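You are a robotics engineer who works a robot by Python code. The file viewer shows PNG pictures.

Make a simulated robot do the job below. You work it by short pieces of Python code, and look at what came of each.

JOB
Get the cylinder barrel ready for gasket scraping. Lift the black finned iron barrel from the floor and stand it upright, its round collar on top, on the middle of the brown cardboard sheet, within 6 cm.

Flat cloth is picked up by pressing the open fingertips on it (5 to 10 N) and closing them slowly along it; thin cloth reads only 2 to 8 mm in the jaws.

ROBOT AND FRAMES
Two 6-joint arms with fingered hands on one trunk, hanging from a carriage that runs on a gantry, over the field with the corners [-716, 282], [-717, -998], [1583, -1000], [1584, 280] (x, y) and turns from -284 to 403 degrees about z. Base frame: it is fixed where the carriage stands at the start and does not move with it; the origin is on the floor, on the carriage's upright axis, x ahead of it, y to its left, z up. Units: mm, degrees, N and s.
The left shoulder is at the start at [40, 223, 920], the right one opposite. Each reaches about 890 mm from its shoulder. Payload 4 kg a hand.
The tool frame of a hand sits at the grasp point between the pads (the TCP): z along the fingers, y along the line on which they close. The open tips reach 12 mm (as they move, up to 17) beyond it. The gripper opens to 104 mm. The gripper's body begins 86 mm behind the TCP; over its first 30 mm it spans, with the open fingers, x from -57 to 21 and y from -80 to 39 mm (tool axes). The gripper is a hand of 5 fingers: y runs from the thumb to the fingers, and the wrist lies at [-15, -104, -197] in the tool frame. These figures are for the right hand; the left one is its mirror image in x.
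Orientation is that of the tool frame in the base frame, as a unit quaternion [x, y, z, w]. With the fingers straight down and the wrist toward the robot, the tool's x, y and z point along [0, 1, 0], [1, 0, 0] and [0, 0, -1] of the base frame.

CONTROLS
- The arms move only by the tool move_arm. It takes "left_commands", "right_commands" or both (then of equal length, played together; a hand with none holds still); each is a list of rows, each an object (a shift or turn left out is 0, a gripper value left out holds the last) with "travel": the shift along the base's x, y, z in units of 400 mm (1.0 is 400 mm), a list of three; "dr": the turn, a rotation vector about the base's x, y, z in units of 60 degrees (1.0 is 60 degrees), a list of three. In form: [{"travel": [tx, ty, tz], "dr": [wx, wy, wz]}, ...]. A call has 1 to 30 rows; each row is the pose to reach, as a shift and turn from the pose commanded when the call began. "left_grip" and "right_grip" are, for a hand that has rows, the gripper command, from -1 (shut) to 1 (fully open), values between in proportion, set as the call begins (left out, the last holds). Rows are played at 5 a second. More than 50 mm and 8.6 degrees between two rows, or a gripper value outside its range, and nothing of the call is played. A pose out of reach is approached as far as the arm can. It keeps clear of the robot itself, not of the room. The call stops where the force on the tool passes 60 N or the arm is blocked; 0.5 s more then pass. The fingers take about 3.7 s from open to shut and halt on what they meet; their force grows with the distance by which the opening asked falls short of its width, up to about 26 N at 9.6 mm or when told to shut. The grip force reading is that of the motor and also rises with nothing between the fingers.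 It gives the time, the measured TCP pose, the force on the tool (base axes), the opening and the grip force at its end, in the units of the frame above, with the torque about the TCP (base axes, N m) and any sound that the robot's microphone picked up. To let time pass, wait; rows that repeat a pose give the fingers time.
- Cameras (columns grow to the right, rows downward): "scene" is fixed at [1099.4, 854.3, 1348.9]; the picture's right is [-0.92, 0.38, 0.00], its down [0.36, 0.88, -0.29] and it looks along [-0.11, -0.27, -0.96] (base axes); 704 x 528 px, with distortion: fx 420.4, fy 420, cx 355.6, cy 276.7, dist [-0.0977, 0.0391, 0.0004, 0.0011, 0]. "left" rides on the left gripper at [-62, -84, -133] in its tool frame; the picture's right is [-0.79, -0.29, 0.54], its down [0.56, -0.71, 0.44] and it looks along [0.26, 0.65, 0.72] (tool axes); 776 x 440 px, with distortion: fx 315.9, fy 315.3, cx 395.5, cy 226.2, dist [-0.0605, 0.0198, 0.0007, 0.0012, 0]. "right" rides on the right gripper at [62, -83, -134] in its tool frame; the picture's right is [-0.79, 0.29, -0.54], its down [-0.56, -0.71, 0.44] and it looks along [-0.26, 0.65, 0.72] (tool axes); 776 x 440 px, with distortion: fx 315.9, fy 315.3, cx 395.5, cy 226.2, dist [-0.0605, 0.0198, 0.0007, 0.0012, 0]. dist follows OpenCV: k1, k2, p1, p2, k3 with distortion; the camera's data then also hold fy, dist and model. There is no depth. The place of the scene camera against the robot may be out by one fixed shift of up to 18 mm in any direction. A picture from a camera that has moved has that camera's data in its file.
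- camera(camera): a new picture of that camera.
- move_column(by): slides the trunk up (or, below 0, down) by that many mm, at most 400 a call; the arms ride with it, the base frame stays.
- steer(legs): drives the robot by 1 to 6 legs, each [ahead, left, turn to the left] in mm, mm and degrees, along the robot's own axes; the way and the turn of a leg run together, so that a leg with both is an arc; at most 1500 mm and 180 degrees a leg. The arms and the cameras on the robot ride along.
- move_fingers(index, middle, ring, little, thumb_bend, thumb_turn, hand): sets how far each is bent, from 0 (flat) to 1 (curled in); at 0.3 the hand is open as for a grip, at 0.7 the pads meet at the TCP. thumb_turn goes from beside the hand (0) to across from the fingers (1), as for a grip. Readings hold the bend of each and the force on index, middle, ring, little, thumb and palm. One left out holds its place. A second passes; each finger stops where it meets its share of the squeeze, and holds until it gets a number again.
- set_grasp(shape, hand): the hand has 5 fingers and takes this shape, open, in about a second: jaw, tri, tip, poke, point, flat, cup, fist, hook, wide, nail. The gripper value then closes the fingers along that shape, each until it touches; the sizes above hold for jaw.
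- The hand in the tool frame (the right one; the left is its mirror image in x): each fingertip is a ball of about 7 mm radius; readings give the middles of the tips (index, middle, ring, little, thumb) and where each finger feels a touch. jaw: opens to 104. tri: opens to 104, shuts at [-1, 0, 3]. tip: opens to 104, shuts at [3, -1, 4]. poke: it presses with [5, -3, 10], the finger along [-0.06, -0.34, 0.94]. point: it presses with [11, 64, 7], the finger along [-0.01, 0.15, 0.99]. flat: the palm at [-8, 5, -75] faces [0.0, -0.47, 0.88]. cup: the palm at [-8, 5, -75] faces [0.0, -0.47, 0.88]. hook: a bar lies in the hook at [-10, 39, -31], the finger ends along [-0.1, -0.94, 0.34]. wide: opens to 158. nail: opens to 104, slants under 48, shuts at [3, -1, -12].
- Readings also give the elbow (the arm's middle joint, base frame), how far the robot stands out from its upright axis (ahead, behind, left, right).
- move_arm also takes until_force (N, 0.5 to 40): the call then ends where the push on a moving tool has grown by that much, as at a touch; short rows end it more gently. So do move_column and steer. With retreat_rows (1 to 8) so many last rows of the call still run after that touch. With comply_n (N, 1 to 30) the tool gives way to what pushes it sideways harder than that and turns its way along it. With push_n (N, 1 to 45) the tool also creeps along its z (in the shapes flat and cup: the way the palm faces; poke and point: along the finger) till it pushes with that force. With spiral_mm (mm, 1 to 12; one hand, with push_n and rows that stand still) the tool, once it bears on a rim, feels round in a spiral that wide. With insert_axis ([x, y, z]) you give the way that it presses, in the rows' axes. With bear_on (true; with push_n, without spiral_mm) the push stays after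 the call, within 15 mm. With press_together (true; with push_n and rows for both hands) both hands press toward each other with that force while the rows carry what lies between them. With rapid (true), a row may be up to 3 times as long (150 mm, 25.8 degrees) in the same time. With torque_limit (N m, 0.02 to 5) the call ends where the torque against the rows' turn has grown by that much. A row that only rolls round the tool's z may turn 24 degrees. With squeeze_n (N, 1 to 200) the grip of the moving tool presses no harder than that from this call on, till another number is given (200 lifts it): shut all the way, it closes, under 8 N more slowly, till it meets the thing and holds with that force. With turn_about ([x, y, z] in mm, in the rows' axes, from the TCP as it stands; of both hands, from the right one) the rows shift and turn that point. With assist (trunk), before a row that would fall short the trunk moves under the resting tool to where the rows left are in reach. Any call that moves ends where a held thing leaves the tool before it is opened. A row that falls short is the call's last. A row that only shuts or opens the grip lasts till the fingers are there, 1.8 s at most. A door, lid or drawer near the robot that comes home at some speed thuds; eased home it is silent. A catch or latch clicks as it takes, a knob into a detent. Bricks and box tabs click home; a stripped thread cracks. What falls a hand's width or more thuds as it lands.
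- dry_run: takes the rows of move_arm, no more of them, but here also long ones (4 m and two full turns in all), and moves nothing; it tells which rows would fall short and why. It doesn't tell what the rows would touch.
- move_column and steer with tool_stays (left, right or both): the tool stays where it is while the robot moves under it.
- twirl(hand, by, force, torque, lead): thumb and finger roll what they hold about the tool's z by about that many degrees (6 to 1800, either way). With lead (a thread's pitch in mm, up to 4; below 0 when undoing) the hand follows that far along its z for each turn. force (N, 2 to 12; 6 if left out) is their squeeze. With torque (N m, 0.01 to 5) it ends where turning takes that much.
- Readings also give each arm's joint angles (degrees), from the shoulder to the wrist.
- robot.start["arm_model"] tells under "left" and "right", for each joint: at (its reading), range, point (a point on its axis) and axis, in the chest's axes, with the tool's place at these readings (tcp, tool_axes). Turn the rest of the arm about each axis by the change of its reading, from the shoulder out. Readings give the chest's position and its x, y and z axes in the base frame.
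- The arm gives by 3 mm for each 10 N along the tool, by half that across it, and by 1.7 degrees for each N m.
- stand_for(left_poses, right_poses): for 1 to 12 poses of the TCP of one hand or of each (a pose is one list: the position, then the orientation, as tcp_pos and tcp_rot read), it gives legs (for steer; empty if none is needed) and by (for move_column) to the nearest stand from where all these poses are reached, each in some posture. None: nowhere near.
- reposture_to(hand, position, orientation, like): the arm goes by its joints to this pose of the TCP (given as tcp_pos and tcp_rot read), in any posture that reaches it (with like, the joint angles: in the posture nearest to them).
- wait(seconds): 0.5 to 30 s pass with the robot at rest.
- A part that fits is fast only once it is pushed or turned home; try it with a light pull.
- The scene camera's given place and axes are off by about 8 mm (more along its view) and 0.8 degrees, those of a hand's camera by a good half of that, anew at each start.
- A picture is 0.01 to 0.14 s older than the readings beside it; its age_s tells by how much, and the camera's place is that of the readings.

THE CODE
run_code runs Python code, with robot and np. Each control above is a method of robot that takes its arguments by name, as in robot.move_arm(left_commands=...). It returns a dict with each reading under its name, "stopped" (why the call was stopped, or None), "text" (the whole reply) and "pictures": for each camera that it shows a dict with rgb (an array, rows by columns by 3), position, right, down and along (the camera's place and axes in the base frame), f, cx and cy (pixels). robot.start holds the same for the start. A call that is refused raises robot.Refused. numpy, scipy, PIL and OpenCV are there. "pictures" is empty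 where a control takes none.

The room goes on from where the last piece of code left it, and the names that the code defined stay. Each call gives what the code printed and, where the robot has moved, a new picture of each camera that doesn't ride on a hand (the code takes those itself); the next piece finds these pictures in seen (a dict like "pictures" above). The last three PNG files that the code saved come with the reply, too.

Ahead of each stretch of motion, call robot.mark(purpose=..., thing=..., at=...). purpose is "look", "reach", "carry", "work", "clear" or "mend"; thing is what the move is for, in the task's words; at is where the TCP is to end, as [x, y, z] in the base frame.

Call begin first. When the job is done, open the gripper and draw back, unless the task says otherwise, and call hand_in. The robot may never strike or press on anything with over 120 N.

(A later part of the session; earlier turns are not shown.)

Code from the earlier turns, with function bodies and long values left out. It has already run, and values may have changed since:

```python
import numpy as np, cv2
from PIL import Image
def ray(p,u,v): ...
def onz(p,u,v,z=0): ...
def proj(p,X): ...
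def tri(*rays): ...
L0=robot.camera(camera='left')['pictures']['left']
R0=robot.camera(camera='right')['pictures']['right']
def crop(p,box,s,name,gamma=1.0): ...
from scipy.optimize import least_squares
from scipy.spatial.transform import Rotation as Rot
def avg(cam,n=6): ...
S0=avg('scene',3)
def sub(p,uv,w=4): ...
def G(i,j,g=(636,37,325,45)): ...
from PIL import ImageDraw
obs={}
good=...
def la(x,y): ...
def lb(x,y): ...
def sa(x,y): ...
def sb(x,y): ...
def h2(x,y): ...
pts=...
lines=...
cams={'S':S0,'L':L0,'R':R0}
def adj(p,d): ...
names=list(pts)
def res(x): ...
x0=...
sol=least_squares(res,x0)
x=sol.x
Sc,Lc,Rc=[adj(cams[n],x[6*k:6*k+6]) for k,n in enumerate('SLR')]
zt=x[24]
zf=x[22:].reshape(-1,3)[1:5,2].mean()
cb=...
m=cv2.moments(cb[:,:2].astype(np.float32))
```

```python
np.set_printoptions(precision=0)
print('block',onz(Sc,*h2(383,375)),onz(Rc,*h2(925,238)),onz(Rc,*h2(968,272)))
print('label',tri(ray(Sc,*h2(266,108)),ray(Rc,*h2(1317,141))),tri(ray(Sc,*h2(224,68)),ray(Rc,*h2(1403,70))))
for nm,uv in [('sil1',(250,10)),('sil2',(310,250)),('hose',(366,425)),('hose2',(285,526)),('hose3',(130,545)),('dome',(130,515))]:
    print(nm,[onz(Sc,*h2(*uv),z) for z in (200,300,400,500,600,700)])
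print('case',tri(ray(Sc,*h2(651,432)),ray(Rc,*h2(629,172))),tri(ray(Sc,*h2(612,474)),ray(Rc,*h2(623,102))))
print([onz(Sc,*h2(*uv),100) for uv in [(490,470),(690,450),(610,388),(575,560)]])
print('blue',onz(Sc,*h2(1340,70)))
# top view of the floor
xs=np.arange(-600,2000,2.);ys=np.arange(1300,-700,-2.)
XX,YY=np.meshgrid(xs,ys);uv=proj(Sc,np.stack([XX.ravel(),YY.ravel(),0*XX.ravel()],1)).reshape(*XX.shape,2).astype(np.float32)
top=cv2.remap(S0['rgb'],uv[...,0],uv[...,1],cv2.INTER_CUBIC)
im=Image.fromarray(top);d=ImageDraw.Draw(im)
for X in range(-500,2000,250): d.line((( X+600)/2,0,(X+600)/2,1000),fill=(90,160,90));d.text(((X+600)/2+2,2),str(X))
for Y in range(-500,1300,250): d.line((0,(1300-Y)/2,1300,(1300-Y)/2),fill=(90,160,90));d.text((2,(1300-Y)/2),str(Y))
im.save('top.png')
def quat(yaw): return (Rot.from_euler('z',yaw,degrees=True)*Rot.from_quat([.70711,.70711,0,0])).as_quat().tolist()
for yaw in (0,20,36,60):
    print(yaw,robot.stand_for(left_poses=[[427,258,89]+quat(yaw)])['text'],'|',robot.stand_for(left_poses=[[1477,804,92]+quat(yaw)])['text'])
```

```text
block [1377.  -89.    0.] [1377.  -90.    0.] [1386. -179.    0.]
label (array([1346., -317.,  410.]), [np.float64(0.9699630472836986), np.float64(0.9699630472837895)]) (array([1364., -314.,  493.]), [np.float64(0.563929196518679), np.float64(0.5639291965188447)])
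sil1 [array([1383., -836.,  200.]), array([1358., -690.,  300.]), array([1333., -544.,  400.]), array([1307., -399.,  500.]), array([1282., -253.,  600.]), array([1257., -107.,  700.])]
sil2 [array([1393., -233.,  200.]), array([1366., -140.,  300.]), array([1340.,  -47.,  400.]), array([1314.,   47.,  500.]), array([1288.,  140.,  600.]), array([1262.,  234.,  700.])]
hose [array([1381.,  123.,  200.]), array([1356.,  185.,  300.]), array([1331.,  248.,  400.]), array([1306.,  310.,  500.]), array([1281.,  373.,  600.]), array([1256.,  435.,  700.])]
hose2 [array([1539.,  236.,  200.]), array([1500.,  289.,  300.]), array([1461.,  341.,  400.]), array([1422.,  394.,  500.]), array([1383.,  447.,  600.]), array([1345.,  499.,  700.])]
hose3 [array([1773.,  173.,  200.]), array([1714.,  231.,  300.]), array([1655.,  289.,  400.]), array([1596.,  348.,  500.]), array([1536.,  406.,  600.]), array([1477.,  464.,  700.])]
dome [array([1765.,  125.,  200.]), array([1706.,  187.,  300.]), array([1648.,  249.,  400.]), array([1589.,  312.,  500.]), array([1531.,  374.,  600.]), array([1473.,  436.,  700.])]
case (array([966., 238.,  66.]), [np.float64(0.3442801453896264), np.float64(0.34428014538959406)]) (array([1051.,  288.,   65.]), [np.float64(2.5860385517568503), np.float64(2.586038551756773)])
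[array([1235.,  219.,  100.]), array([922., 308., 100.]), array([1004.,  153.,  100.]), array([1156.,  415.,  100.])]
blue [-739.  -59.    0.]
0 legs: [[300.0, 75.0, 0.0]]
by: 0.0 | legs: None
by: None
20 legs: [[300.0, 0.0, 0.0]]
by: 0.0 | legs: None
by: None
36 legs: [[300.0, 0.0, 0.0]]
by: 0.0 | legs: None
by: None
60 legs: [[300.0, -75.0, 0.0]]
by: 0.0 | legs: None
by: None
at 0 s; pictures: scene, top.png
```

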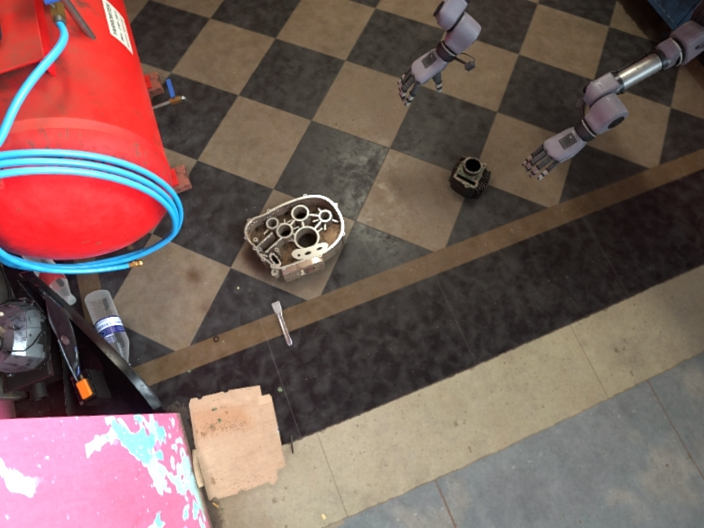

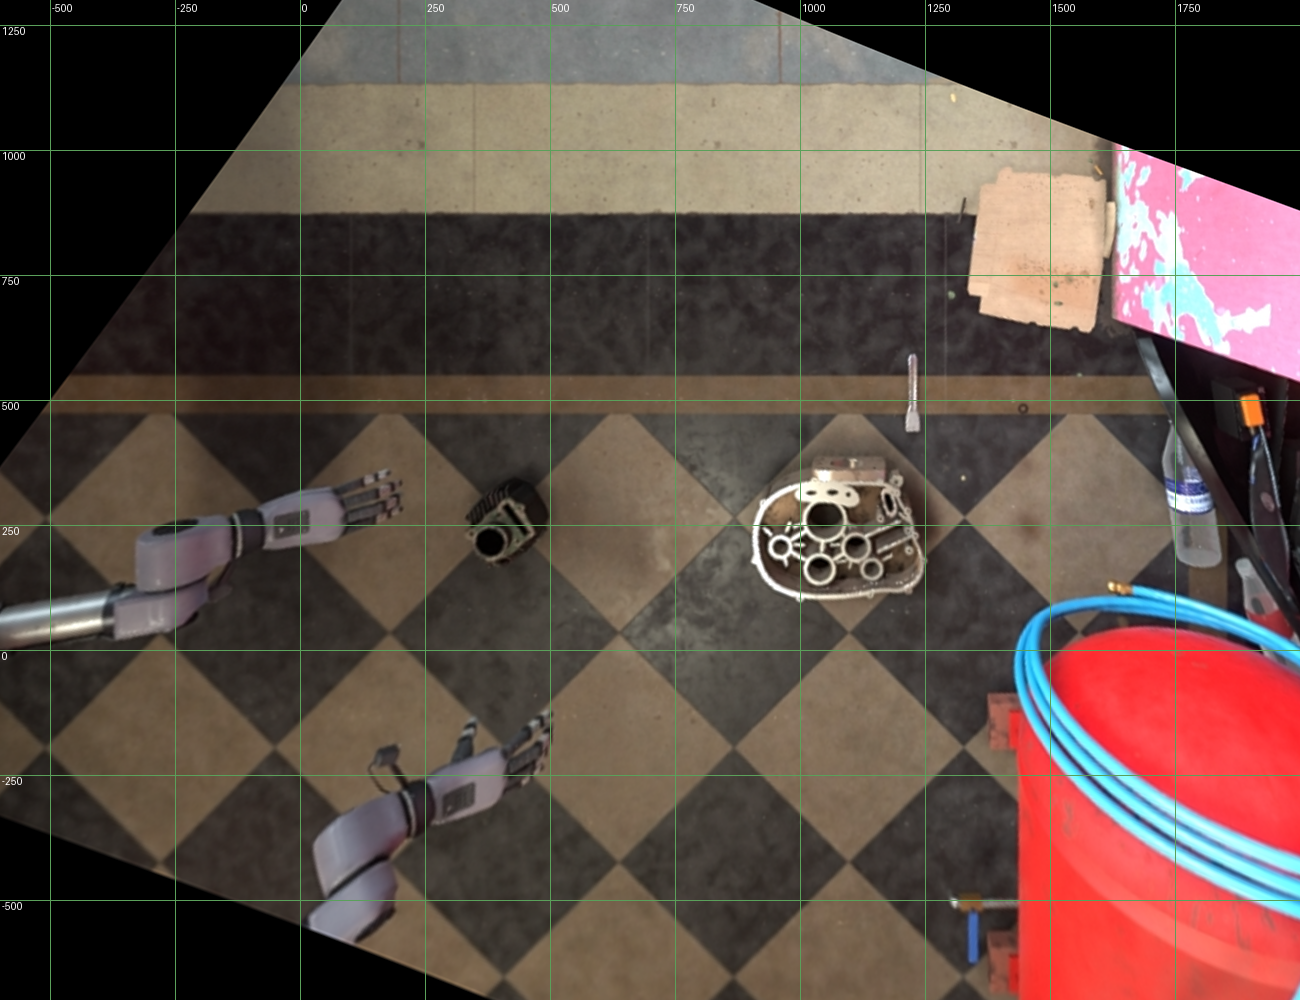

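```python
AM=robot.start['arm_model']
def rv(a,t):
    a=a/np.linalg.norm(a);K=np.array([[0,-a[2],a[1]],[a[2],0,-a[0]],[-a[1],a[0],0]]);return np.eye(3)+np.sin(t)*K+(1-np.cos(t))*K@K
def fk(h,q):
    m=AM[h];R=np.eye(3);t=np.zeros(3);P=[]
    for k in range(7):
        p=np.array(m['point'][k]);P.append(R@p+t)
        if k==2: continue
        Rk=rv(np.array(m['axis'][k]),np.radians(q[k]-m['at'][k]));t=R@(p-Rk@p)+t;R=R@Rk
    return R@np.array(m['tcp'])+t,R@np.array(m['tool_axes']).T,np.array(P)
idx=[0,1,3,4,5,6]
def ik(h,pos,Rm,q0=None):
    m=AM[h];q0=np.array(m['at'] if q0 is None else q0,float);rg=np.array(m['range'])[idx]
    def f(v):
        q=np.zeros(7);q[idx]=v;p,R,_=fk(h,q);return np.r_[p-pos,300*Rot.from_matrix(R@Rm.T).as_rotvec()]
    s=least_squares(f,np.clip(q0[idx],rg[:,0]+.01,rg[:,1]-.01),bounds=(rg[:,0],rg[:,1]),max_nfev=60);q=np.zeros(7);q[idx]=s.x
    return q,np.linalg.norm(s.fun)
def Rz(a): return Rot.from_euler('z',a,degrees=True).as_matrix()
def Ryaw(a): return Rot.from_quat(quat(a)).as_matrix()
def tryit(h,C,hd,cz,T,yaw,q0=None,pr=True):
    o=np.array([C[0],C[1],cz]);rel=Rz(-hd)@(np.array(T)-o)
    q,e=ik(h,rel,Ryaw(yaw-hd),q0);P=fk(h,q)[2]@Rz(hd).T+o
    if pr: print(h,C,hd,yaw,'rel',rel,'q',q,'err %.1f'%e,'elbow',P[3],'wrist',P[5])
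    return q,e
for yaw in (-30,0,20,36): tryit('left',(0,0),0,830,(427,258,89),yaw)
for C,hd in [((1150,270),0),((1100,270),0),((1200,270),20),((1250,270),30),((1300,270),45),((1100,270),-15)]:
    for yaw in (20,40,60): tryit('left',C,hd,830,(1477,804,92),yaw)
qm=[-24.5,20.8,0,89.7,20.8,-28.2,0]
for hd in (50,70,90):
    tryit('right',(0,0),hd,830,(427,258,89),hd-10)
for C,hd in [((1150,270),120),((1200,270),110),((1150,270),135)]:
    for yaw in (60,80,100): tryit('right',C,hd,830,(1477,804,92),yaw)
```

```text
left (0, 0) 0 -30 rel [ 427.  258. -741.] q [  7.   5.   0.  55.  42. -35. -59.] err 0.0 elbow [109. 255. 493.] wrist [344. 323. 286.]
left (0, 0) 0 0 rel [ 427.  258. -741.] q [  3.  -1.   0.  52.  -3. -18.   3.] err 0.0 elbow [ 86. 215. 488.] wrist [323. 273. 286.]
left (0, 0) 0 20 rel [ 427.  258. -741.] q [  3.  -2.   0.  43. -54. -17.  68.] err 0.0 elbow [ 88. 209. 488.] wrist [324. 236. 286.]
left (0, 0) 0 36 rel [ 427.  258. -741.] q [  5.  -4.   0.  39. -65. -27.  91.] err 0.0 elbow [ 99. 198. 491.] wrist [334. 209. 286.]
left (1150, 270) 0 20 rel [ 327.  534. -738.] q [ -3.  24.   0.  48.  36. -12.  -4.] err 0.0 elbow [1203.  632.  514.] wrist [1374.  782.  289.]
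left (1150, 270) 0 40 rel [ 327.  534. -738.] q [ -2.  21.   0.  37. -35.  -9.  80.] err 0.0 elbow [1207.  615.  507.] wrist [1387.  748.  289.]
left (1150, 270) 0 60 rel [ 327.  534. -738.] q [ -0.  18.   0.  38. -38. -24.  96.] err 0.0 elbow [1218.  600.  503.] wrist [1412.  721.  289.]
left (1100, 270) 0 20 rel [ 377.  534. -738.] q [  8.  23.   0.  36.  43. -13. -15.] err 0.0 elbow [1215.  626.  521.] wrist [1374.  782.  289.]
left (1100, 270) 0 40 rel [ 377.  534. -738.] q [   9.   27.    0.   21. -120.    3.  163.] err 1.5 elbow [1217.  649.  531.] wrist [1387.  747.  290.]
left (1100, 270) 0 60 rel [ 377.  534. -738.] q [ 12.  17.   0.  22. -47. -19. 102.] err 0.0 elbow [1235.  596.  514.] wrist [1412.  721.  289.]
left (1200, 270) 20 20 rel [ 443.  407. -738.] q [ 11.  14.   0.  42.  40. -20. -32.] err 0.0 elbow [1222.  605.  509.] wrist [1374.  782.  289.]
left (1200, 270) 20 40 rel [ 443.  407. -738.] q [ 11.  10.   0.  35. -16. -11.  36.] err 0.0 elbow [1228.  580.  502.] wrist [1387.  748.  289.]
left (1200, 270) 20 60 rel [ 443.  407. -738.] q [ 12.   9.   0.  28. -53. -18.  88.] err 0.0 elbow [1238.  576.  504.] wrist [1412.  721.  289.]
left (1250, 270) 30 20 rel [ 464.  349. -738.] q [ 14.  10.   0.  42.  41. -24. -43.] err 0.0 elbow [1238.  592.  509.] wrist [1374.  782.  289.]
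left (1250, 270) 30 40 rel [ 464.  349. -738.] q [ 12.   6.   0.  38.  -3. -13.  14.] err 0.0 elbow [1243.  563.  501.] wrist [1387.  748.  289.]
left (1250, 270) 30 60 rel [ 464.  349. -738.] q [ 13.   5.   0.  29. -56. -16.  82.] err 0.0 elbow [1250.  562.  503.] wrist [1412.  721.  289.]
left (1300, 270) 45 20 rel [ 503.  252. -738.] q [ 26.   4.   0.  26.  48. -26. -64.] err 0.0 elbow [1279.  598.  535.] wrist [1374.  782.  289.]
left (1300, 270) 45 40 rel [ 503.  252. -738.] q [ 20.  -1.   0.  30.  10. -14. -13.] err 0.0 elbow [1278.  557.  517.] wrist [1387.  748.  289.]
left (1300, 270) 45 60 rel [ 503.  252. -738.] q [ 20.   1.   0.  16. -86.  -8.  98.] err 0.0 elbow [1271.  566.  518.] wrist [1412.  721.  289.]
left (1100, 270) -15 20 rel [ 226.  613. -738.] q [-11.  29.   0.  42.  32.  -3.  16.] err 0.0 elbow [1214.  642.  528.] wrist [1374.  782.  289.]
left (1100, 270) -15 40 rel [ 226.  613. -738.] q [ -10.   32.    0.   28. -100.   -1.  166.] err 0.0 elbow [1225.  658.  539.] wrist [1387.  748.  289.]
left (1100, 270) -15 60 rel [ 226.  613. -738.] q [ -8.  24.   0.  36. -31. -24. 108.] err 0.0 elbow [1222.  615.  515.] wrist [1412.  721.  289.]
right (0, 0) 50 40 rel [ 472. -161. -741.] q [ 36.  -5.   0.   2.  95.  12. -88.] err 20.3 elbow [315.  80. 569.] wrist [361. 190. 269.]
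right (0, 0) 70 60 rel [ 388. -313. -741.] q [  26.   13.    0.    2.  140.  -12. -130.] err 55.4 elbow [355. 101. 543.] wrist [405. 174. 235.]
right (0, 0) 90 80 rel [ 258. -427. -741.] q [  13.   25.    0.    2.  141.  -32. -125.] err 63.6 elbow [369. 141. 534.] wrist [457. 153. 226.]
right (1150, 270) 120 60 rel [ 299. -550. -738.] q [ 23.  27.   0.   2. 137.   6. -84.] err 33.6 elbow [1386.  622.  560.] wrist [1445.  723.  261.]
right (1150, 270) 120 80 rel [ 299. -550. -738.] q [ 20.  30.   0.   2. 136. -11. -97.] err 29.0 elbow [1405.  616.  560.] wrist [1484.  710.  264.]
right (1150, 270) 120 100 rel [ 299. -550. -738.] q [  20.   32.    0.    2.  125.  -24. -102.] err 16.7 elbow [1417.  618.  566.] wrist [1519.  711.  275.]
right (1200, 270) 110 60 rel [ 407. -443. -738.] q [ 32.  17.   0.   2. 125.  14. -84.] err 26.9 elbow [1421.  605.  566.] wrist [1438.  721.  267.]
right (1200, 270) 110 80 rel [ 407. -443. -738.] q [ 31.  19.   0.   2. 114.  -2. -88.] err 27.5 elbow [1436.  602.  565.] wrist [1479.  711.  265.]
right (1200, 270) 110 100 rel [ 407. -443. -738.] q [ 30.  22.   0.   2. 105. -17. -95.] err 18.9 elbow [1451.  604.  569.] wrist [1517.  714.  274.]
right (1150, 270) 135 60 rel [ 146. -609. -738.] q [ 11.  30.   0.   2. 111.   5. -40.] err 41.5 elbow [1339.  641.  544.] wrist [1450.  723.  253.]
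right (1150, 270) 135 80 rel [ 146. -609. -738.] q [ 4. 25.  0.  2. 18. 17. 40.] err 32.7 elbow [1345.  594.  520.] wrist [1490.  710.  261.]
right (1150, 270) 135 100 rel [ 146. -609. -738.] q [-22.  29.   0.  45.  23.   4.  29.] err 1.7 elbow [1455.  515.  538.] wrist [1511.  705.  289.]
at 0 s; pictures: none, as the robot has not moved
```

```python
def ease(n):
    t=np.arange(1,n+1)/n; return (1-np.cos(np.pi*t))/2
def rows_to(st,h,pos,q=None,n=10,zs=None):
    d=np.array(pos,float)-st[h+'_tcp_pos']
    w=np.zeros(3) if q is None else (Rot.from_quat(q)*Rot.from_quat(st[h+'_tcp_rot']).inv()).as_rotvec(degrees=True)
    out=[]
    for s in ease(n):
        v=d*s
        if zs: v[2]=d[2]*zs(s)
        out.append({'travel':(v/400).tolist(),'dr':(w*s/60).tolist()})
    return out
def rows_joint(h,q0,q1,n):
    p0,Ra,_=fk(h,q0);out=[]
    for s in ease(n):
        p,R,_=fk(h,np.array(q0)+(np.array(q1)-q0)*s)
        out.append({'travel':((p-p0)/400).tolist(),'dr':(Rot.from_matrix(R@Ra.T).as_rotvec(degrees=True)/60).tolist()})
    return out
def steps(r):
    T=np.array([[0,0,0]]+[x['travel'] for x in r])*400;W=np.array([[0,0,0]]+[x['dr'] for x in r])*60
    return np.linalg.norm(np.diff(T,axis=0),axis=1).max(),np.linalg.norm(np.diff(W,axis=0),axis=1).max(),T[:,2].min()
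st=robot.start
qr0=np.array(st['right_joint angles'])
for q1 in ([-40,8,0,70,127,27,-127],[-50,8,0,85,127,27,-127],[-55,10,0,90,127,27,-127],[-50,10,0,90,127,40,-127]):
    p_,R_,P_=fk('right',q1);print(q1,p_+[0,0,831],'elbow',P_[3],'wrist',P_[5],np.round(R_.T,2).tolist(),steps(rows_joint('right',qr0,q1,24)))
for yaw in (0,20,40,60):
    q=qr0
    for s in np.linspace(0,1,12):
        q,e=tryit('right',(0,0),0,831,np.array([566,67,204])*(1-s)+s*np.array([60,-280,220]),yaw*s,q,pr=s==1)
```

```text
[-40, 8, 0, 70, 127, 27, -127] [ -53. -344.   34.] elbow [-156. -271. -281.] wrist [ -73. -259. -591.] [[0.05, 0.9, -0.44], [0.92, -0.21, -0.33], [-0.39, -0.39, -0.84]] (np.float64(55.97365995738166), np.float64(2.5402741247807286), np.float64(-219.59395412473904))
[-50, 8, 0, 85, 127, 27, -127] [ -53. -327.   82.] elbow [-202. -271. -242.] wrist [ -94. -248. -544.] [[0.07, 0.91, -0.41], [0.95, -0.18, -0.25], [-0.3, -0.37, -0.88]] (np.float64(56.667656329467356), np.float64(2.4113501758346927), np.float64(-203.86431445825667))
[-55, 10, 0, 90, 127, 27, -127] [ -70. -339.  105.] elbow [-220. -283. -219.] wrist [-113. -260. -521.] [[0.03, 0.91, -0.42], [0.96, -0.15, -0.25], [-0.29, -0.39, -0.87]] (np.float64(59.12494483084518), np.float64(2.5028646014910745), np.float64(-202.15417242452304))
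[-50, 10, 0, 90, 127, 40, -127] [ -40. -375.  109.] elbow [-200. -283. -241.] wrist [ -67. -260. -533.] [[0.13, 0.82, -0.56], [0.92, -0.31, -0.23], [-0.36, -0.49, -0.8]] (np.float64(58.26615688974316), np.float64(3.1468625620027493), np.float64(-193.24780975183057))
right (0, 0) 0 0.0 rel [  60. -280. -611.] q [-19.   6.   0.   2.  -8.  75.  12.] err 195.4 elbow [ -43. -259.  497.] wrist [-151. -353.  216.]
right (0, 0) 0 20.0 rel [  60. -280. -611.] q [-18.  13.   0.   2. -27.  77.  12.] err 189.3 elbow [ -35. -298.  502.] wrist [-116. -420.  225.]
right (0, 0) 0 40.0 rel [  60. -280. -611.] q [  -7.   26.    0.    2.  130.  -79. -159.] err 185.3 elbow [  34. -371.  519.] wrist [ -67. -469.  230.]
right (0, 0) 0 60.0 rel [  60. -280. -611.] q [   0.   27.    0.    2.  110.  -81. -161.] err 181.3 elbow [  73. -379.  524.] wrist [  -3. -500.  236.]
at 0 s; pictures: none, as the robot has not moved
```

```python
for q1 in ([-58,8,0,112,127,27,-127],[-60,10,0,118,127,27,-127],[-60,10,0,120,127,40,-127],[-60,8,0,124,130,50,-127]):
    p_,R_,P_=fk('right',q1);print(q1,p_+[0,0,831],'elbow',P_[3],'wrist',P_[5],np.round(R_.T,2).tolist(),steps(rows_joint('right',qr0,q1,20)))
def rows_joint2(h,q0,q1,n,lead):
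    p0,Ra,_=fk(h,q0);out=[]
    for s in ease(n):
        sv=np.full(7,s);sv[3]=s+lead*s*(1-s)
        p,R,_=fk(h,np.array(q0)+(np.array(q1)-q0)*sv)
        out.append({'travel':((p-p0)/400).tolist(),'dr':(Rot.from_matrix(R@Ra.T).as_rotvec(degrees=True)/60).tolist()})
    return out
qpark=[-58,8,0,114,127,35,-127]
rr=rows_joint2('right',qr0,qpark,22,0.7)
print(steps(rr));print(np.array([x['travel'] for x in rr])*400+[566,67,204])
lr=rows_to(st,'left',[427,258,150+88],quat(30),22)
print(robot.dry_run(left_commands=lr,right_commands=rr)['text'])
lr2=lr+rows_to(st,'left',[427,258,88+88],quat(30),1)
print(robot.dry_run(left_commands=lr2)['text'])
o,d_=ray(Rc,*h2(875,10));print([o+d_*(X-o[0])/d_[0] for X in (1300,1350,1400,1450,1500)])
```

```text
[-58, 8, 0, 112, 127, 27, -127] [  72. -293.  190.] elbow [-233. -271. -206.] wrist [ -35. -228. -456.] [[0.15, 0.93, -0.32], [0.99, -0.14, 0.06], [0.01, -0.33, -0.94]] (np.float64(60.412304577260535), np.float64(2.6704000725475447), np.float64(-154.12749092510558))
[-60, 10, 0, 118, 127, 27, -127] [  97. -295.  223.] elbow [-239. -283. -196.] wrist [ -26. -233. -431.] [[0.14, 0.94, -0.32], [0.99, -0.1, 0.13], [0.09, -0.33, -0.94]] (np.float64(60.18840117785939), np.float64(2.7933138519930583), np.float64(-144.19503739605818))
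[-60, 10, 0, 120, 127, 40, -127] [  78. -330.  231.] elbow [-239. -283. -196.] wrist [ -18. -231. -424.] [[0.26, 0.87, -0.43], [0.97, -0.25, 0.07], [-0.04, -0.43, -0.9]] (np.float64(63.27213403349696), np.float64(3.497665594431306), np.float64(-143.49028446105092))
[-60, 8, 0, 124, 130, 50, -127] [  70. -331.  248.] elbow [-240. -271. -197.] wrist [  -3. -216. -406.] [[0.4, 0.81, -0.44], [0.91, -0.42, 0.05], [-0.14, -0.42, -0.9]] (np.float64(63.34134824375526), np.float64(3.9791170033658276), np.float64(-135.68326561787808))
(np.float64(54.66886843300624), np.float64(3.725585239370468), np.float64(-36.453593962354375))
[[ 568.   65.  203.]
 [ 572.   60.  202.]
 [ 578.   50.  199.]
 [ 584.   35.  195.]
 [ 586.   13.  190.]
 [ 584.  -15.  185.]
 [ 574.  -47.  180.]
 [ 555.  -83.  175.]
 [ 527. -121.  171.]
 [ 491. -156.  168.]
 [ 449. -189.  168.]
 [ 402. -217.  168.]
 [ 353. -241.  171.]
 [ 304. -260.  174.]
 [ 256. -275.  178.]
 [ 211. -287.  182.]
 [ 170. -296.  186.]
 [ 135. -303.  190.]
 [ 106. -308.  194.]
 [  84. -312.  197.]
 [  71. -314.  199.]
 [  66. -315.  200.]]
right hand would fall short: row 7, 8, 9, 10, 11, 12, 13, 14, 15, 16, 17, 18, 19, 20, 21, 22 (row 7: joint 3 at its end (1 is at the shoulder); short by 30.0 mm and 3.0 degrees; another posture of the arm reaches the last pose; with assist the robot looks for a place from which the rows are in reach)
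left fingertips at the last pose, as now bent (base frame): [[481.0, 279.0, 236.0], [472.0, 297.0, 235.0], [461.0, 315.0, 239.0], [446.0, 334.0, 257.0], [375.0, 230.0, 237.0]]
right fingertips at the last pose, as now bent (base frame): [[126.0, -320.0, 283.0], [122.0, -339.0, 290.0], [117.0, -356.0, 302.0], [109.0, -369.0, 328.0], [10.0, -302.0, 284.0]]
every row is in reach
left fingertips at the last pose, as now bent (base frame): [[481.0, 279.0, 174.0], [472.0, 297.0, 173.0], [461.0, 315.0, 177.0], [446.0, 334.0, 195.0], [375.0, 230.0, 175.0]]
[array([1300.,  156.,  200.]), array([1350.,  157.,  186.]), array([1400.,  159.,  172.]), array([1450.,  161.,  158.]), array([1500.,  162.,  144.])]
at 0 s; pictures: scene
```

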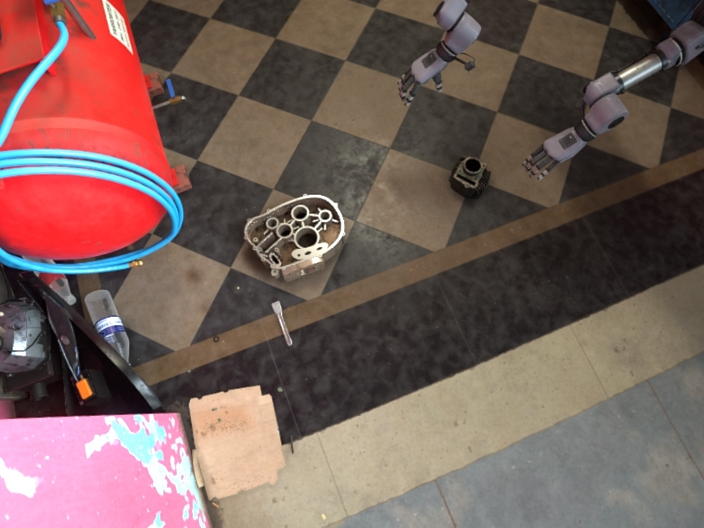

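```python
qpark=[-57,9,0,112,127,30,-127]
p_,R_,P_=fk('right',qpark)
ppos=(p_+np.array(st['chest position'])).tolist();pq=Rot.from_matrix(R_).as_quat().tolist()
print(ppos,pq)
robot.mark(purpose='clear',thing='idle right arm, drawn in for the drive to the cardboard sheet',at=ppos)
try:
    st=robot.reposture_to(hand='right',position=ppos,orientation=pq,like=qpark);print(st['text'])
except robot.Refused as e: print('refused',e)
```

```text
[76.31770636042171, -307.7432394280093, 279.3047584683835] [0.7516781770368205, 0.6328935760665052, -0.12165479876247633, 0.1400919322388501]
time: 3.8
left_tcp_pos: [308.9, 403.1, 260.9]
left_tcp_rot: [0.707, 0.708, 0.0, 0.001]
left_ft_force: [0.3, -0.4, -0.3]
left_wrist_torque: [-0.03, 0.0, -0.01]
left_grip_width: 103.9
left_gripper_force: 0.2
left_shape: jaw
left_bend: [0.3, 0.3, 0.3, 0.3, 0.3, 0.98]
left_finger forces: [0.0, 0.0, 0.0, 0.0, 0.1, 0.1]
left_fingertips: [[-11.0, 57.7, 2.6], [10.1, 59.1, 4.0], [30.6, 58.3, -0.4], [55.1, 55.0, -17.7], [0.5, -59.1, 2.4]]
left_joint angles: [-24.5, 20.8, 0.0, 89.7, 20.8, -28.2, 0.0]
left_elbow: [-67.3, 346.0, 611.9]
right_tcp_pos: [76.4, -308.6, 280.5]
right_tcp_rot: [0.752, 0.633, -0.122, 0.139]
right_ft_force: [-0.2, 0.3, -0.4]
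right_wrist_torque: [-0.01, 0.0, 0.02]
right_grip_width: 103.7
right_gripper_force: 0.1
right_shape: jaw
right_bend: [0.3, 0.3, 0.3, 0.3, 0.3, 0.98]
right_finger forces: [0.1, 0.0, 0.1, 0.0, 0.0, 0.0]
right_fingertips: [[11.4, 58.5, 3.0], [-10.0, 59.0, 4.2], [-31.2, 59.4, -0.4], [-54.7, 54.4, -16.7], [-0.3, -59.5, 2.2]]
right_joint angles: [-57.1, 9.0, 0.0, 112.0, 126.9, 30.0, -127.0]
right_elbow: [-229.6, -276.0, 707.9]
trunk travel left (down, up): [-93.0, 707.0]
robot x, y, heading: [1.6, 1.5, 0.2]
stands out: [383.0, 302.0, 467.0, 369.0]
chest position: [-1.0, 0.3, 919.4]
chest axes: [[1.0, 0.0, 0.0001], [0.0, 1.0, 0.0], [-0.0001, 0.0, 1.0]]
at 4 s; pictures: scene
```

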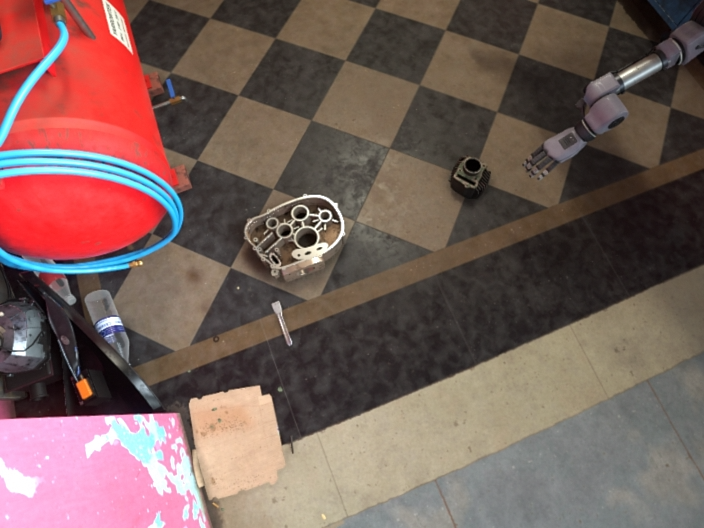

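```python
np.set_printoptions(precision=1)
def show(s):
    print('stopped',s['stopped']);print('\n'.join(l for l in s['text'].split('\n') if not l.startswith('right_')))
robot.mark(purpose='reach',thing='black finned iron barrel',at=[427,258,90])
st=robot.set_grasp(shape='tri',hand='left')
st=robot.move_column(by=-85);print(st['stopped'],st['left_tcp_pos'],st['left_fingertips'])
r=rows_to(st,'left',[427,258,135],quat(30),9);print(steps(r))
st=robot.move_arm(left_commands=r,left_grip=0.7);show(st)
L1=robot.camera(camera='left')['pictures']['left']
def circ(c,r,z,n=40): return np.array([[c[0]+r*np.cos(a),c[1]+r*np.sin(a),z] for a in np.linspace(0,2*np.pi,n)])
def over(p,P,name,box=None,s=2,gamma=.8):
    box=box or (0,0,p['rgb'].shape[1],p['rgb'].shape[0])
    a=(255*(p['rgb']/255.)**gamma).astype(np.uint8)
    im=Image.fromarray(a).crop(box).resize(((box[2]-box[0])*s,(box[3]-box[1])*s),Image.BICUBIC);d=ImageDraw.Draw(im)
    for u,v in (proj(p,P)+.5-box[:2])*s: d.ellipse((u-1.5,v-1.5,u+1.5,v+1.5),fill='yellow')
    im.save(name)
over(L1,circ((426.8,257.7),30.5,90.7),'l.png')
```

```text
None [308.2, 404.7, 178.6] [[-11.0, 57.7, 2.6], [10.1, 59.1, 4.0], [26.3, -6.9, -54.9], [41.4, -9.7, -60.9], [-0.2, -60.5, 1.8]]
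(np.float64(33.64264383145965), np.float64(5.195419901632147), np.float64(-43.599999999999994))
stopped None
time: 8.5
left_tcp_pos: [427.7, 256.8, 133.9]
left_tcp_rot: [0.499, 0.866, 0.0, 0.0]
left_ft_force: [0.7, 0.9, 0.1]
left_wrist_torque: [0.01, -0.02, 0.0]
left_grip_width: 87.6
left_gripper_force: 0.1
left_shape: tri
left_bend: [0.36, 0.36, 0.95, 0.96, 0.37, 0.98]
left_finger forces: [0.0, 0.0, 0.0, 0.0, 0.1, 0.0]
left_fingertips: [[-9.9, 50.6, 3.8], [9.6, 51.0, 3.9], [26.3, -6.9, -54.9], [42.3, -10.4, -62.2], [0.1, -51.5, 3.0]]
left_joint angles: [-1.1, -5.6, 0.0, 57.8, -46.9, -31.1, 63.9]
left_elbow: [65.9, 188.4, 491.4]
left joints allow a turn about the tool's z of: [120.0, -80.0]
trunk travel left (down, up): [-8.0, 792.0]
robot x, y, heading: [1.6, 1.5, 0.2]
stands out: [492.0, 302.0, 322.0, 369.0]
chest position: [0.2, 1.3, 834.6]
chest axes: [[1.0, 0.0, 0.0], [0.0, 1.0, 0.0], [0.0, 0.0, 1.0]]
at 9 s; pictures: scene, l.png
```

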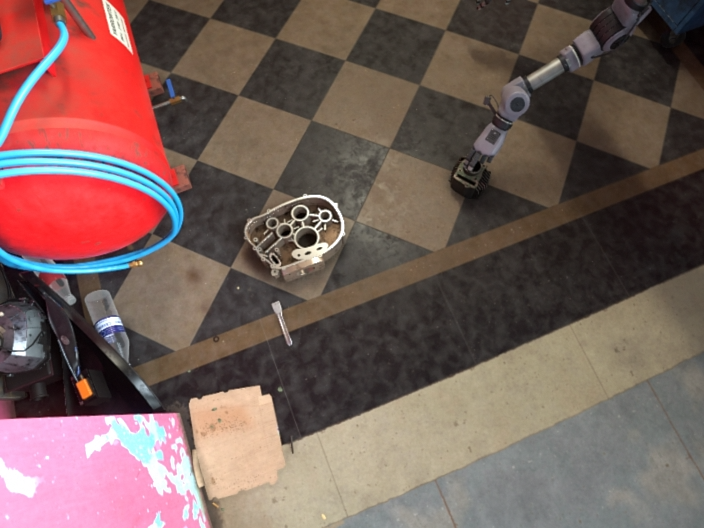

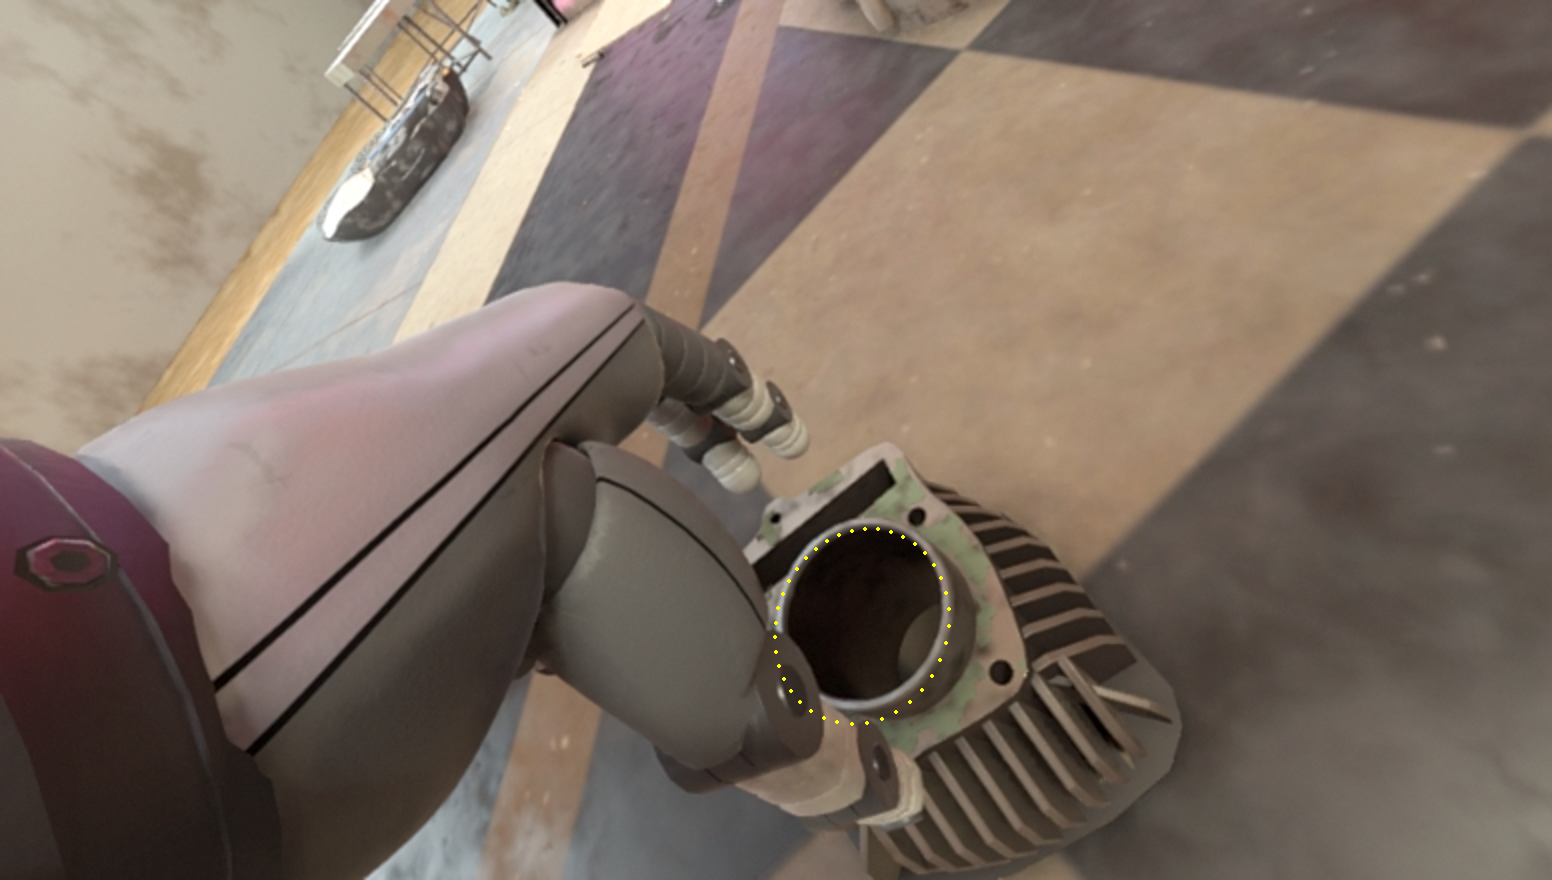

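```python
pts['collar']['M']=h2(865,615);pts['h4']['M']=h2(775,518);pts['h1']={'L':la(714,236),'M':h2(1001,671)};pts['h5']={'S':sa(362,422),'M':h2(917,516)}
obs['M',1,0]=sub(L1,h2(962,50));obs['M',0,0]=sub(L1,h2(1526,131))
good2=good+[('M',1,0),('M',0,0)];lines2=lines+[('M',h2(1150,510),'i',0)]
names=list(pts);cams['M']=L1
def camR(p): return np.stack([p['right'],p['down'],p['along']],1)
def adjL(p,d):
    Q=camR(p)@camR(L0).T; return adj(p,np.r_[Q@d[:3],Q@d[3:]])
def res(x):
    C={n:adj(cams[n],x[6*k:6*k+6]) for k,n in enumerate('SLR')};C['M']=adjL(L1,x[6:12]); g=x[18:22]; P=x[22:].reshape(-1,3)
    r=list(x[:6]/[10,10,12,.5,.5,.5])+list(x[6:12]/[3,3,3,.3,.3,.3])+list(x[12:18]/[3,3,3,.3,.3,.3])
    for k in good2: r+=list((proj(C[k[0]],G(k[1],k[2],g))[0]-obs[k])/.4)
    for n,X in zip(names,P):
        for c,uv in pts[n].items(): r+=list((proj(C[c],X)[0]-uv)/.6)
        if n in('c1','c2','green'): r.append((X[2]-2)/2)
    for c,uv,ax,ix in lines2:
        X=onz(C[c],*uv); a=np.radians(g[3]); v=X[:2]-g[:2]
        val=v@[np.cos(a),np.sin(a)] if ax=='i' else v@[np.sin(a),-np.cos(a)]
        r.append((val-ix*g[2])/2.5)
    return np.array(r)
x0=np.r_[np.zeros(18),636,37,325,45,np.concatenate([tri(*[ray(cams[c],*uv) for c,uv in pts[n].items()])[0] for n in names])]
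sol=least_squares(res,x0);x=sol.x
np.set_printoptions(precision=2)
print(x[:18].reshape(3,6),x[18:22],np.abs(sol.fun).max())
for n,X in zip(names,x[22:].reshape(-1,3)):print(n,X)
dS=x[:6];dL=x[6:12];Sc=adj(S0,dS);FE=dict(zip(names,x[22:].reshape(-1,3)))
```

```text
[[-4.76 -8.24  4.81 -0.02 -0.25  0.57]
 [-0.36  1.55  3.32 -0.02  0.13 -0.19]
 [ 2.88  1.61  0.61  0.    0.02 -0.03]] [639.67  36.73 325.35  44.98] 1.5253185203054898
collar [428.98 258.46  88.28]
h2 [382.25 265.43  70.65]
h3 [434.09 302.35  69.97]
h4 [474.09 315.27  69.51]
slot [466.8  292.4   70.69]
c1 [1583.24  637.97    2.96]
green [1304.77  713.44    1.68]
c2 [1360.06  678.55    1.97]
h1 [416.67 220.5   68.28]
h5 [469.56 250.95  69.66]
at 9 s; pictures: none, as the robot has not moved
```

```python
robot.mark(purpose='reach',thing='round collar of the barrel',at=[428,259,83])
st=robot.move_arm(left_commands=rows_to(st,'left',[428.3,258.3,82.5],None,6),until_force=6);show(st)
if not st['stopped']:
    st=robot.move_arm(left_commands=[{'travel':[0,0,0]}]*2,left_grip=-1);show(st)
L2=robot.camera(camera='left')['pictures']['left']
over(adjL(L2,dL),circ((428,259),30.5,89),'l.png',box=(280,130,680,440),s=3)
```

```text
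stopped None
time: 11.1
left_tcp_pos: [425.9, 258.2, 82.7]
left_tcp_rot: [0.499, 0.866, 0.0, 0.0]
left_ft_force: [-0.1, -0.6, 0.0]
left_wrist_torque: [-0.01, -0.02, 0.02]
left_grip_width: 87.6
left_gripper_force: 0.1
left_shape: tri
left_bend: [0.36, 0.36, 0.95, 0.96, 0.37, 0.98]
left_finger forces: [0.1, 0.0, 0.0, 0.0, 0.1, 0.0]
left_fingertips: [[-9.9, 50.6, 3.8], [9.6, 51.0, 3.9], [26.3, -6.9, -54.9], [42.3, -10.4, -62.2], [0.1, -51.5, 3.0]]
left_joint angles: [5.6, -2.5, 0.0, 35.6, -69.7, -21.1, 91.9]
left_elbow: [101.9, 207.6, 495.5]
left joints allow a turn about the tool's z of: [10.0, -40.0]
trunk travel left (down, up): [-8.0, 792.0]
robot x, y, heading: [1.6, 1.5, 0.2]
stands out: [490.0, 302.0, 324.0, 369.0]
chest position: [0.0, 1.3, 834.6]
chest axes: [[1.0, 0.0, -0.0001], [0.0, 1.0, 0.0], [0.0001, 0.0, 1.0]]
stopped None
time: 13.6
left_tcp_pos: [425.9, 257.8, 82.9]
left_tcp_rot: [0.498, 0.867, 0.003, 0.005]
left_ft_force: [-1.0, -1.5, 0.8]
left_mean force: [0.18, 0.05, 1.24]
left_wrist_torque: [0.04, -0.3, 0.08]
left_grip_width: 57.0
left_gripper_force: 26.2
left_shape: tri
left_bend: [0.44, 0.39, 1.0, 1.0, 0.56, 1.0]
left_finger forces: [12.7, 11.9, 0.1, 0.1, 21.6, 0.0]
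left_fingertips: [[-9.7, 41.2, 4.0], [10.1, 47.9, 3.9], [25.8, -6.6, -61.8], [41.7, -9.8, -66.3], [-0.1, -32.7, 3.0]]
left_touch: [[-10.1, 40.2, 8.1], [5.8, 48.6, 12.3], -, -, [5.8, -35.6, 11.3]]
left_joint angles: [5.3, -2.4, 0.0, 35.7, -71.0, -20.9, 93.5]
left_elbow: [101.1, 207.9, 494.6]
left joints allow a turn about the tool's z of: [10.0, -40.0]
trunk travel left (down, up): [-8.0, 792.0]
robot x, y, heading: [1.6, 1.5, 0.2]
stands out: [488.0, 302.0, 324.0, 370.0]
chest position: [0.2, 0.9, 834.5]
chest axes: [[1.0, 0.0, 0.0], [0.0, 1.0, -0.0003], [0.0, 0.0003, 1.0]]
at 14 s; pictures: scene, l.png
```

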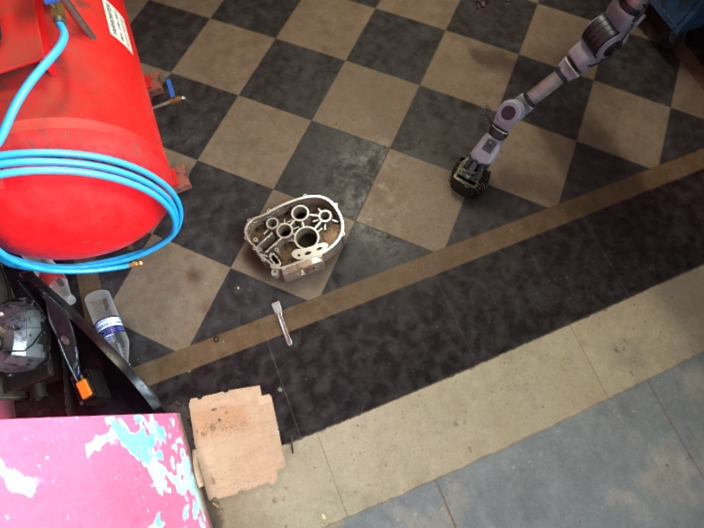

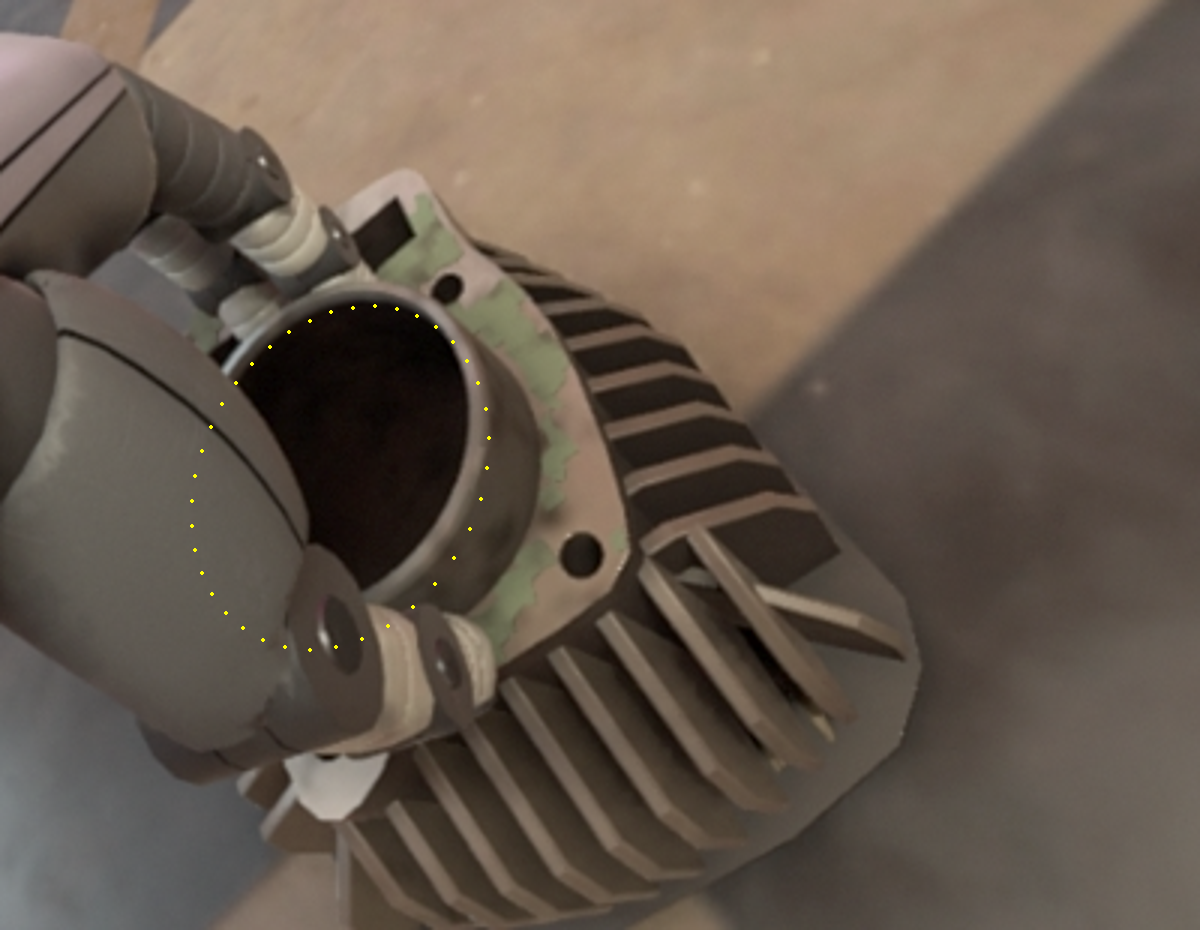

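```python
def l2(x,y): return (280+x/3-.5,130+y/3-.5)
def totool(s,X): return Rot.from_quat(s['left_tcp_rot']).inv().apply(np.array(X)-s['left_tcp_pos'])
for nm,d in (('raw',dL*0),('adj',dL)):
    A,B,C=adjL(L0,d),adjL(L1,d),adjL(L2,d)
    X,e=tri(ray(A,*la(714,236)),ray(B,*h2(1001,671)),ray(C,*l2(581,555)));print(nm,'h1',X,e,totool(st,X))
    X,e=tri(ray(A,*la(300,157)),ray(B,*h2(895,481)),ray(C,*l2(415,235)));print(nm,'slot in',X,e,totool(st,X))
    X,e=tri(ray(A,*la(245,148)),ray(B,*h2(883,459)),ray(C,*l2(396,197)));print(nm,'slot out',X,e,totool(st,X))
    print('slot other end',totool(st,onz(A,*la(182,450),X[2])),totool(st,onz(A,*la(108,442),X[2])))
    for z in (88,91):
        P=np.array([totool(st,onz(C,*l2(*c),z)) for c in [(228,365),(285,308),(365,282),(440,305),(478,360),(487,430),(470,505),(440,560),(400,595)]])
        s_=least_squares(lambda c:np.linalg.norm(P[:,:2]-c[:2],axis=1)-c[2],[0,0,30]);print(z,s_.x,np.abs(s_.fun).max())
crop(L2,(320,180,440,280),9,'a.png',.8)
```

```text
raw h1 [418.53 219.67  65.31] [np.float64(0.3704084682725553), np.float64(0.6137052927330977), np.float64(0.959780262002012)] [-29.12 -25.76  17.49]
raw slot in [486.4  260.4   65.85] [np.float64(0.34737881019085765), np.float64(0.3817755329005268), np.float64(0.5552364149788418)] [-28.14  53.4   17.75]
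raw slot out [497.1  266.77  65.65] [np.float64(0.4967203677862399), np.float64(0.47110170473272645), np.float64(0.926153410067951)] [-28.02  65.84  18.08]
slot other end [41.16 42.42 17.45] [44.38 57.46 17.58]
88 [-2.56  5.79 31.51] 0.4098583408848171
91 [-4.    3.7  30.76] 0.40010754941828
adj h1 [417.26 220.52  68.17] [np.float64(0.5750803276277058), np.float64(0.5573602817046877), np.float64(1.0964881203972359)] [-27.77 -26.39  14.62]
adj slot in [485.27 261.01  68.68] [np.float64(0.58742974750641), np.float64(0.3541053746003974), np.float64(0.6622040344296934)] [-27.06  52.75  14.91]
adj slot out [495.98 267.34  68.47] [np.float64(0.7355728873158627), np.float64(0.3889326258103333), np.float64(1.058794865928215)] [-26.98  65.19  15.25]
slot other end [42.37 41.79 14.62] [45.55 56.82 14.75]
88 [ 0.08  7.49 32.22] 0.41599669742871725
91 [-1.35  5.41 31.48] 0.4063529613126349
at 14 s; pictures: a.png
```

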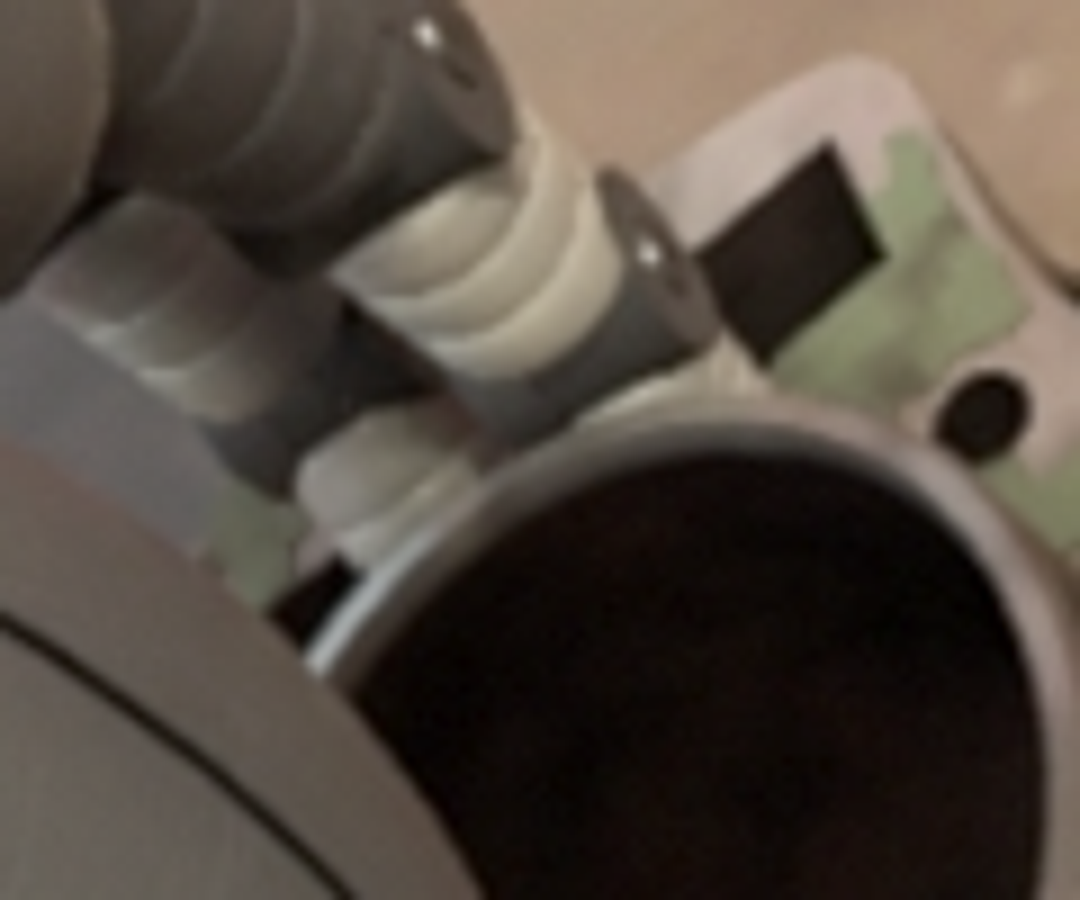

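```python
robot.mark(purpose='carry',thing='black finned iron barrel',at=[440,330,210])
stg=st
st=robot.move_arm(left_commands=[{'travel':[0,0,z/400]} for z in (2,5,9,14,18,20)]);show(st)
L3=robot.camera(camera='left')['pictures']['left']
crop(L3,(280,130,680,440),3,'l.png',.8)
```

```text
stopped stopped in row 6 (left hand): the held thing left the tool; the commanded pose is now the measured one
time: 15.7
left_tcp_pos: [426.9, 257.7, 102.2]
left_tcp_rot: [0.5, 0.866, 0.0, 0.001]
left_ft_force: [-0.3, -0.7, 0.0]
left_wrist_torque: [-0.01, 0.02, -0.01]
left_grip_width: 18.9
left_gripper_force: 0.1
left_shape: tri
left_bend: [0.61, 0.59, 0.96, 0.96, 0.66, 1.0]
left_finger forces: [0.0, 0.0, 0.0, 0.0, 0.0, 0.1]
left_fingertips: [[-7.4, 19.2, 4.4], [10.3, 22.0, 3.4], [26.2, -8.4, -55.6], [42.0, -9.6, -61.6], [0.4, -10.5, 1.7]]
left_joint angles: [2.5, -3.8, 0.0, 45.1, -57.8, -24.7, 78.0]
left_elbow: [87.4, 200.4, 494.7]
left joints allow a turn about the tool's z of: [10.0, -60.0]
trunk travel left (down, up): [-7.0, 793.0]
robot x, y, heading: [1.6, 1.5, 0.2]
stands out: [477.0, 302.0, 324.0, 370.0]
chest position: [-0.5, -0.3, 834.5]
chest axes: [[1.0, 0.0, -0.0002], [0.0, 1.0, -0.0004], [0.0002, 0.0004, 1.0]]
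stopped in row 6 (left hand): the held thing left the tool; the commanded pose is now the measured one
at 16 s; pictures: scene, l.png
```

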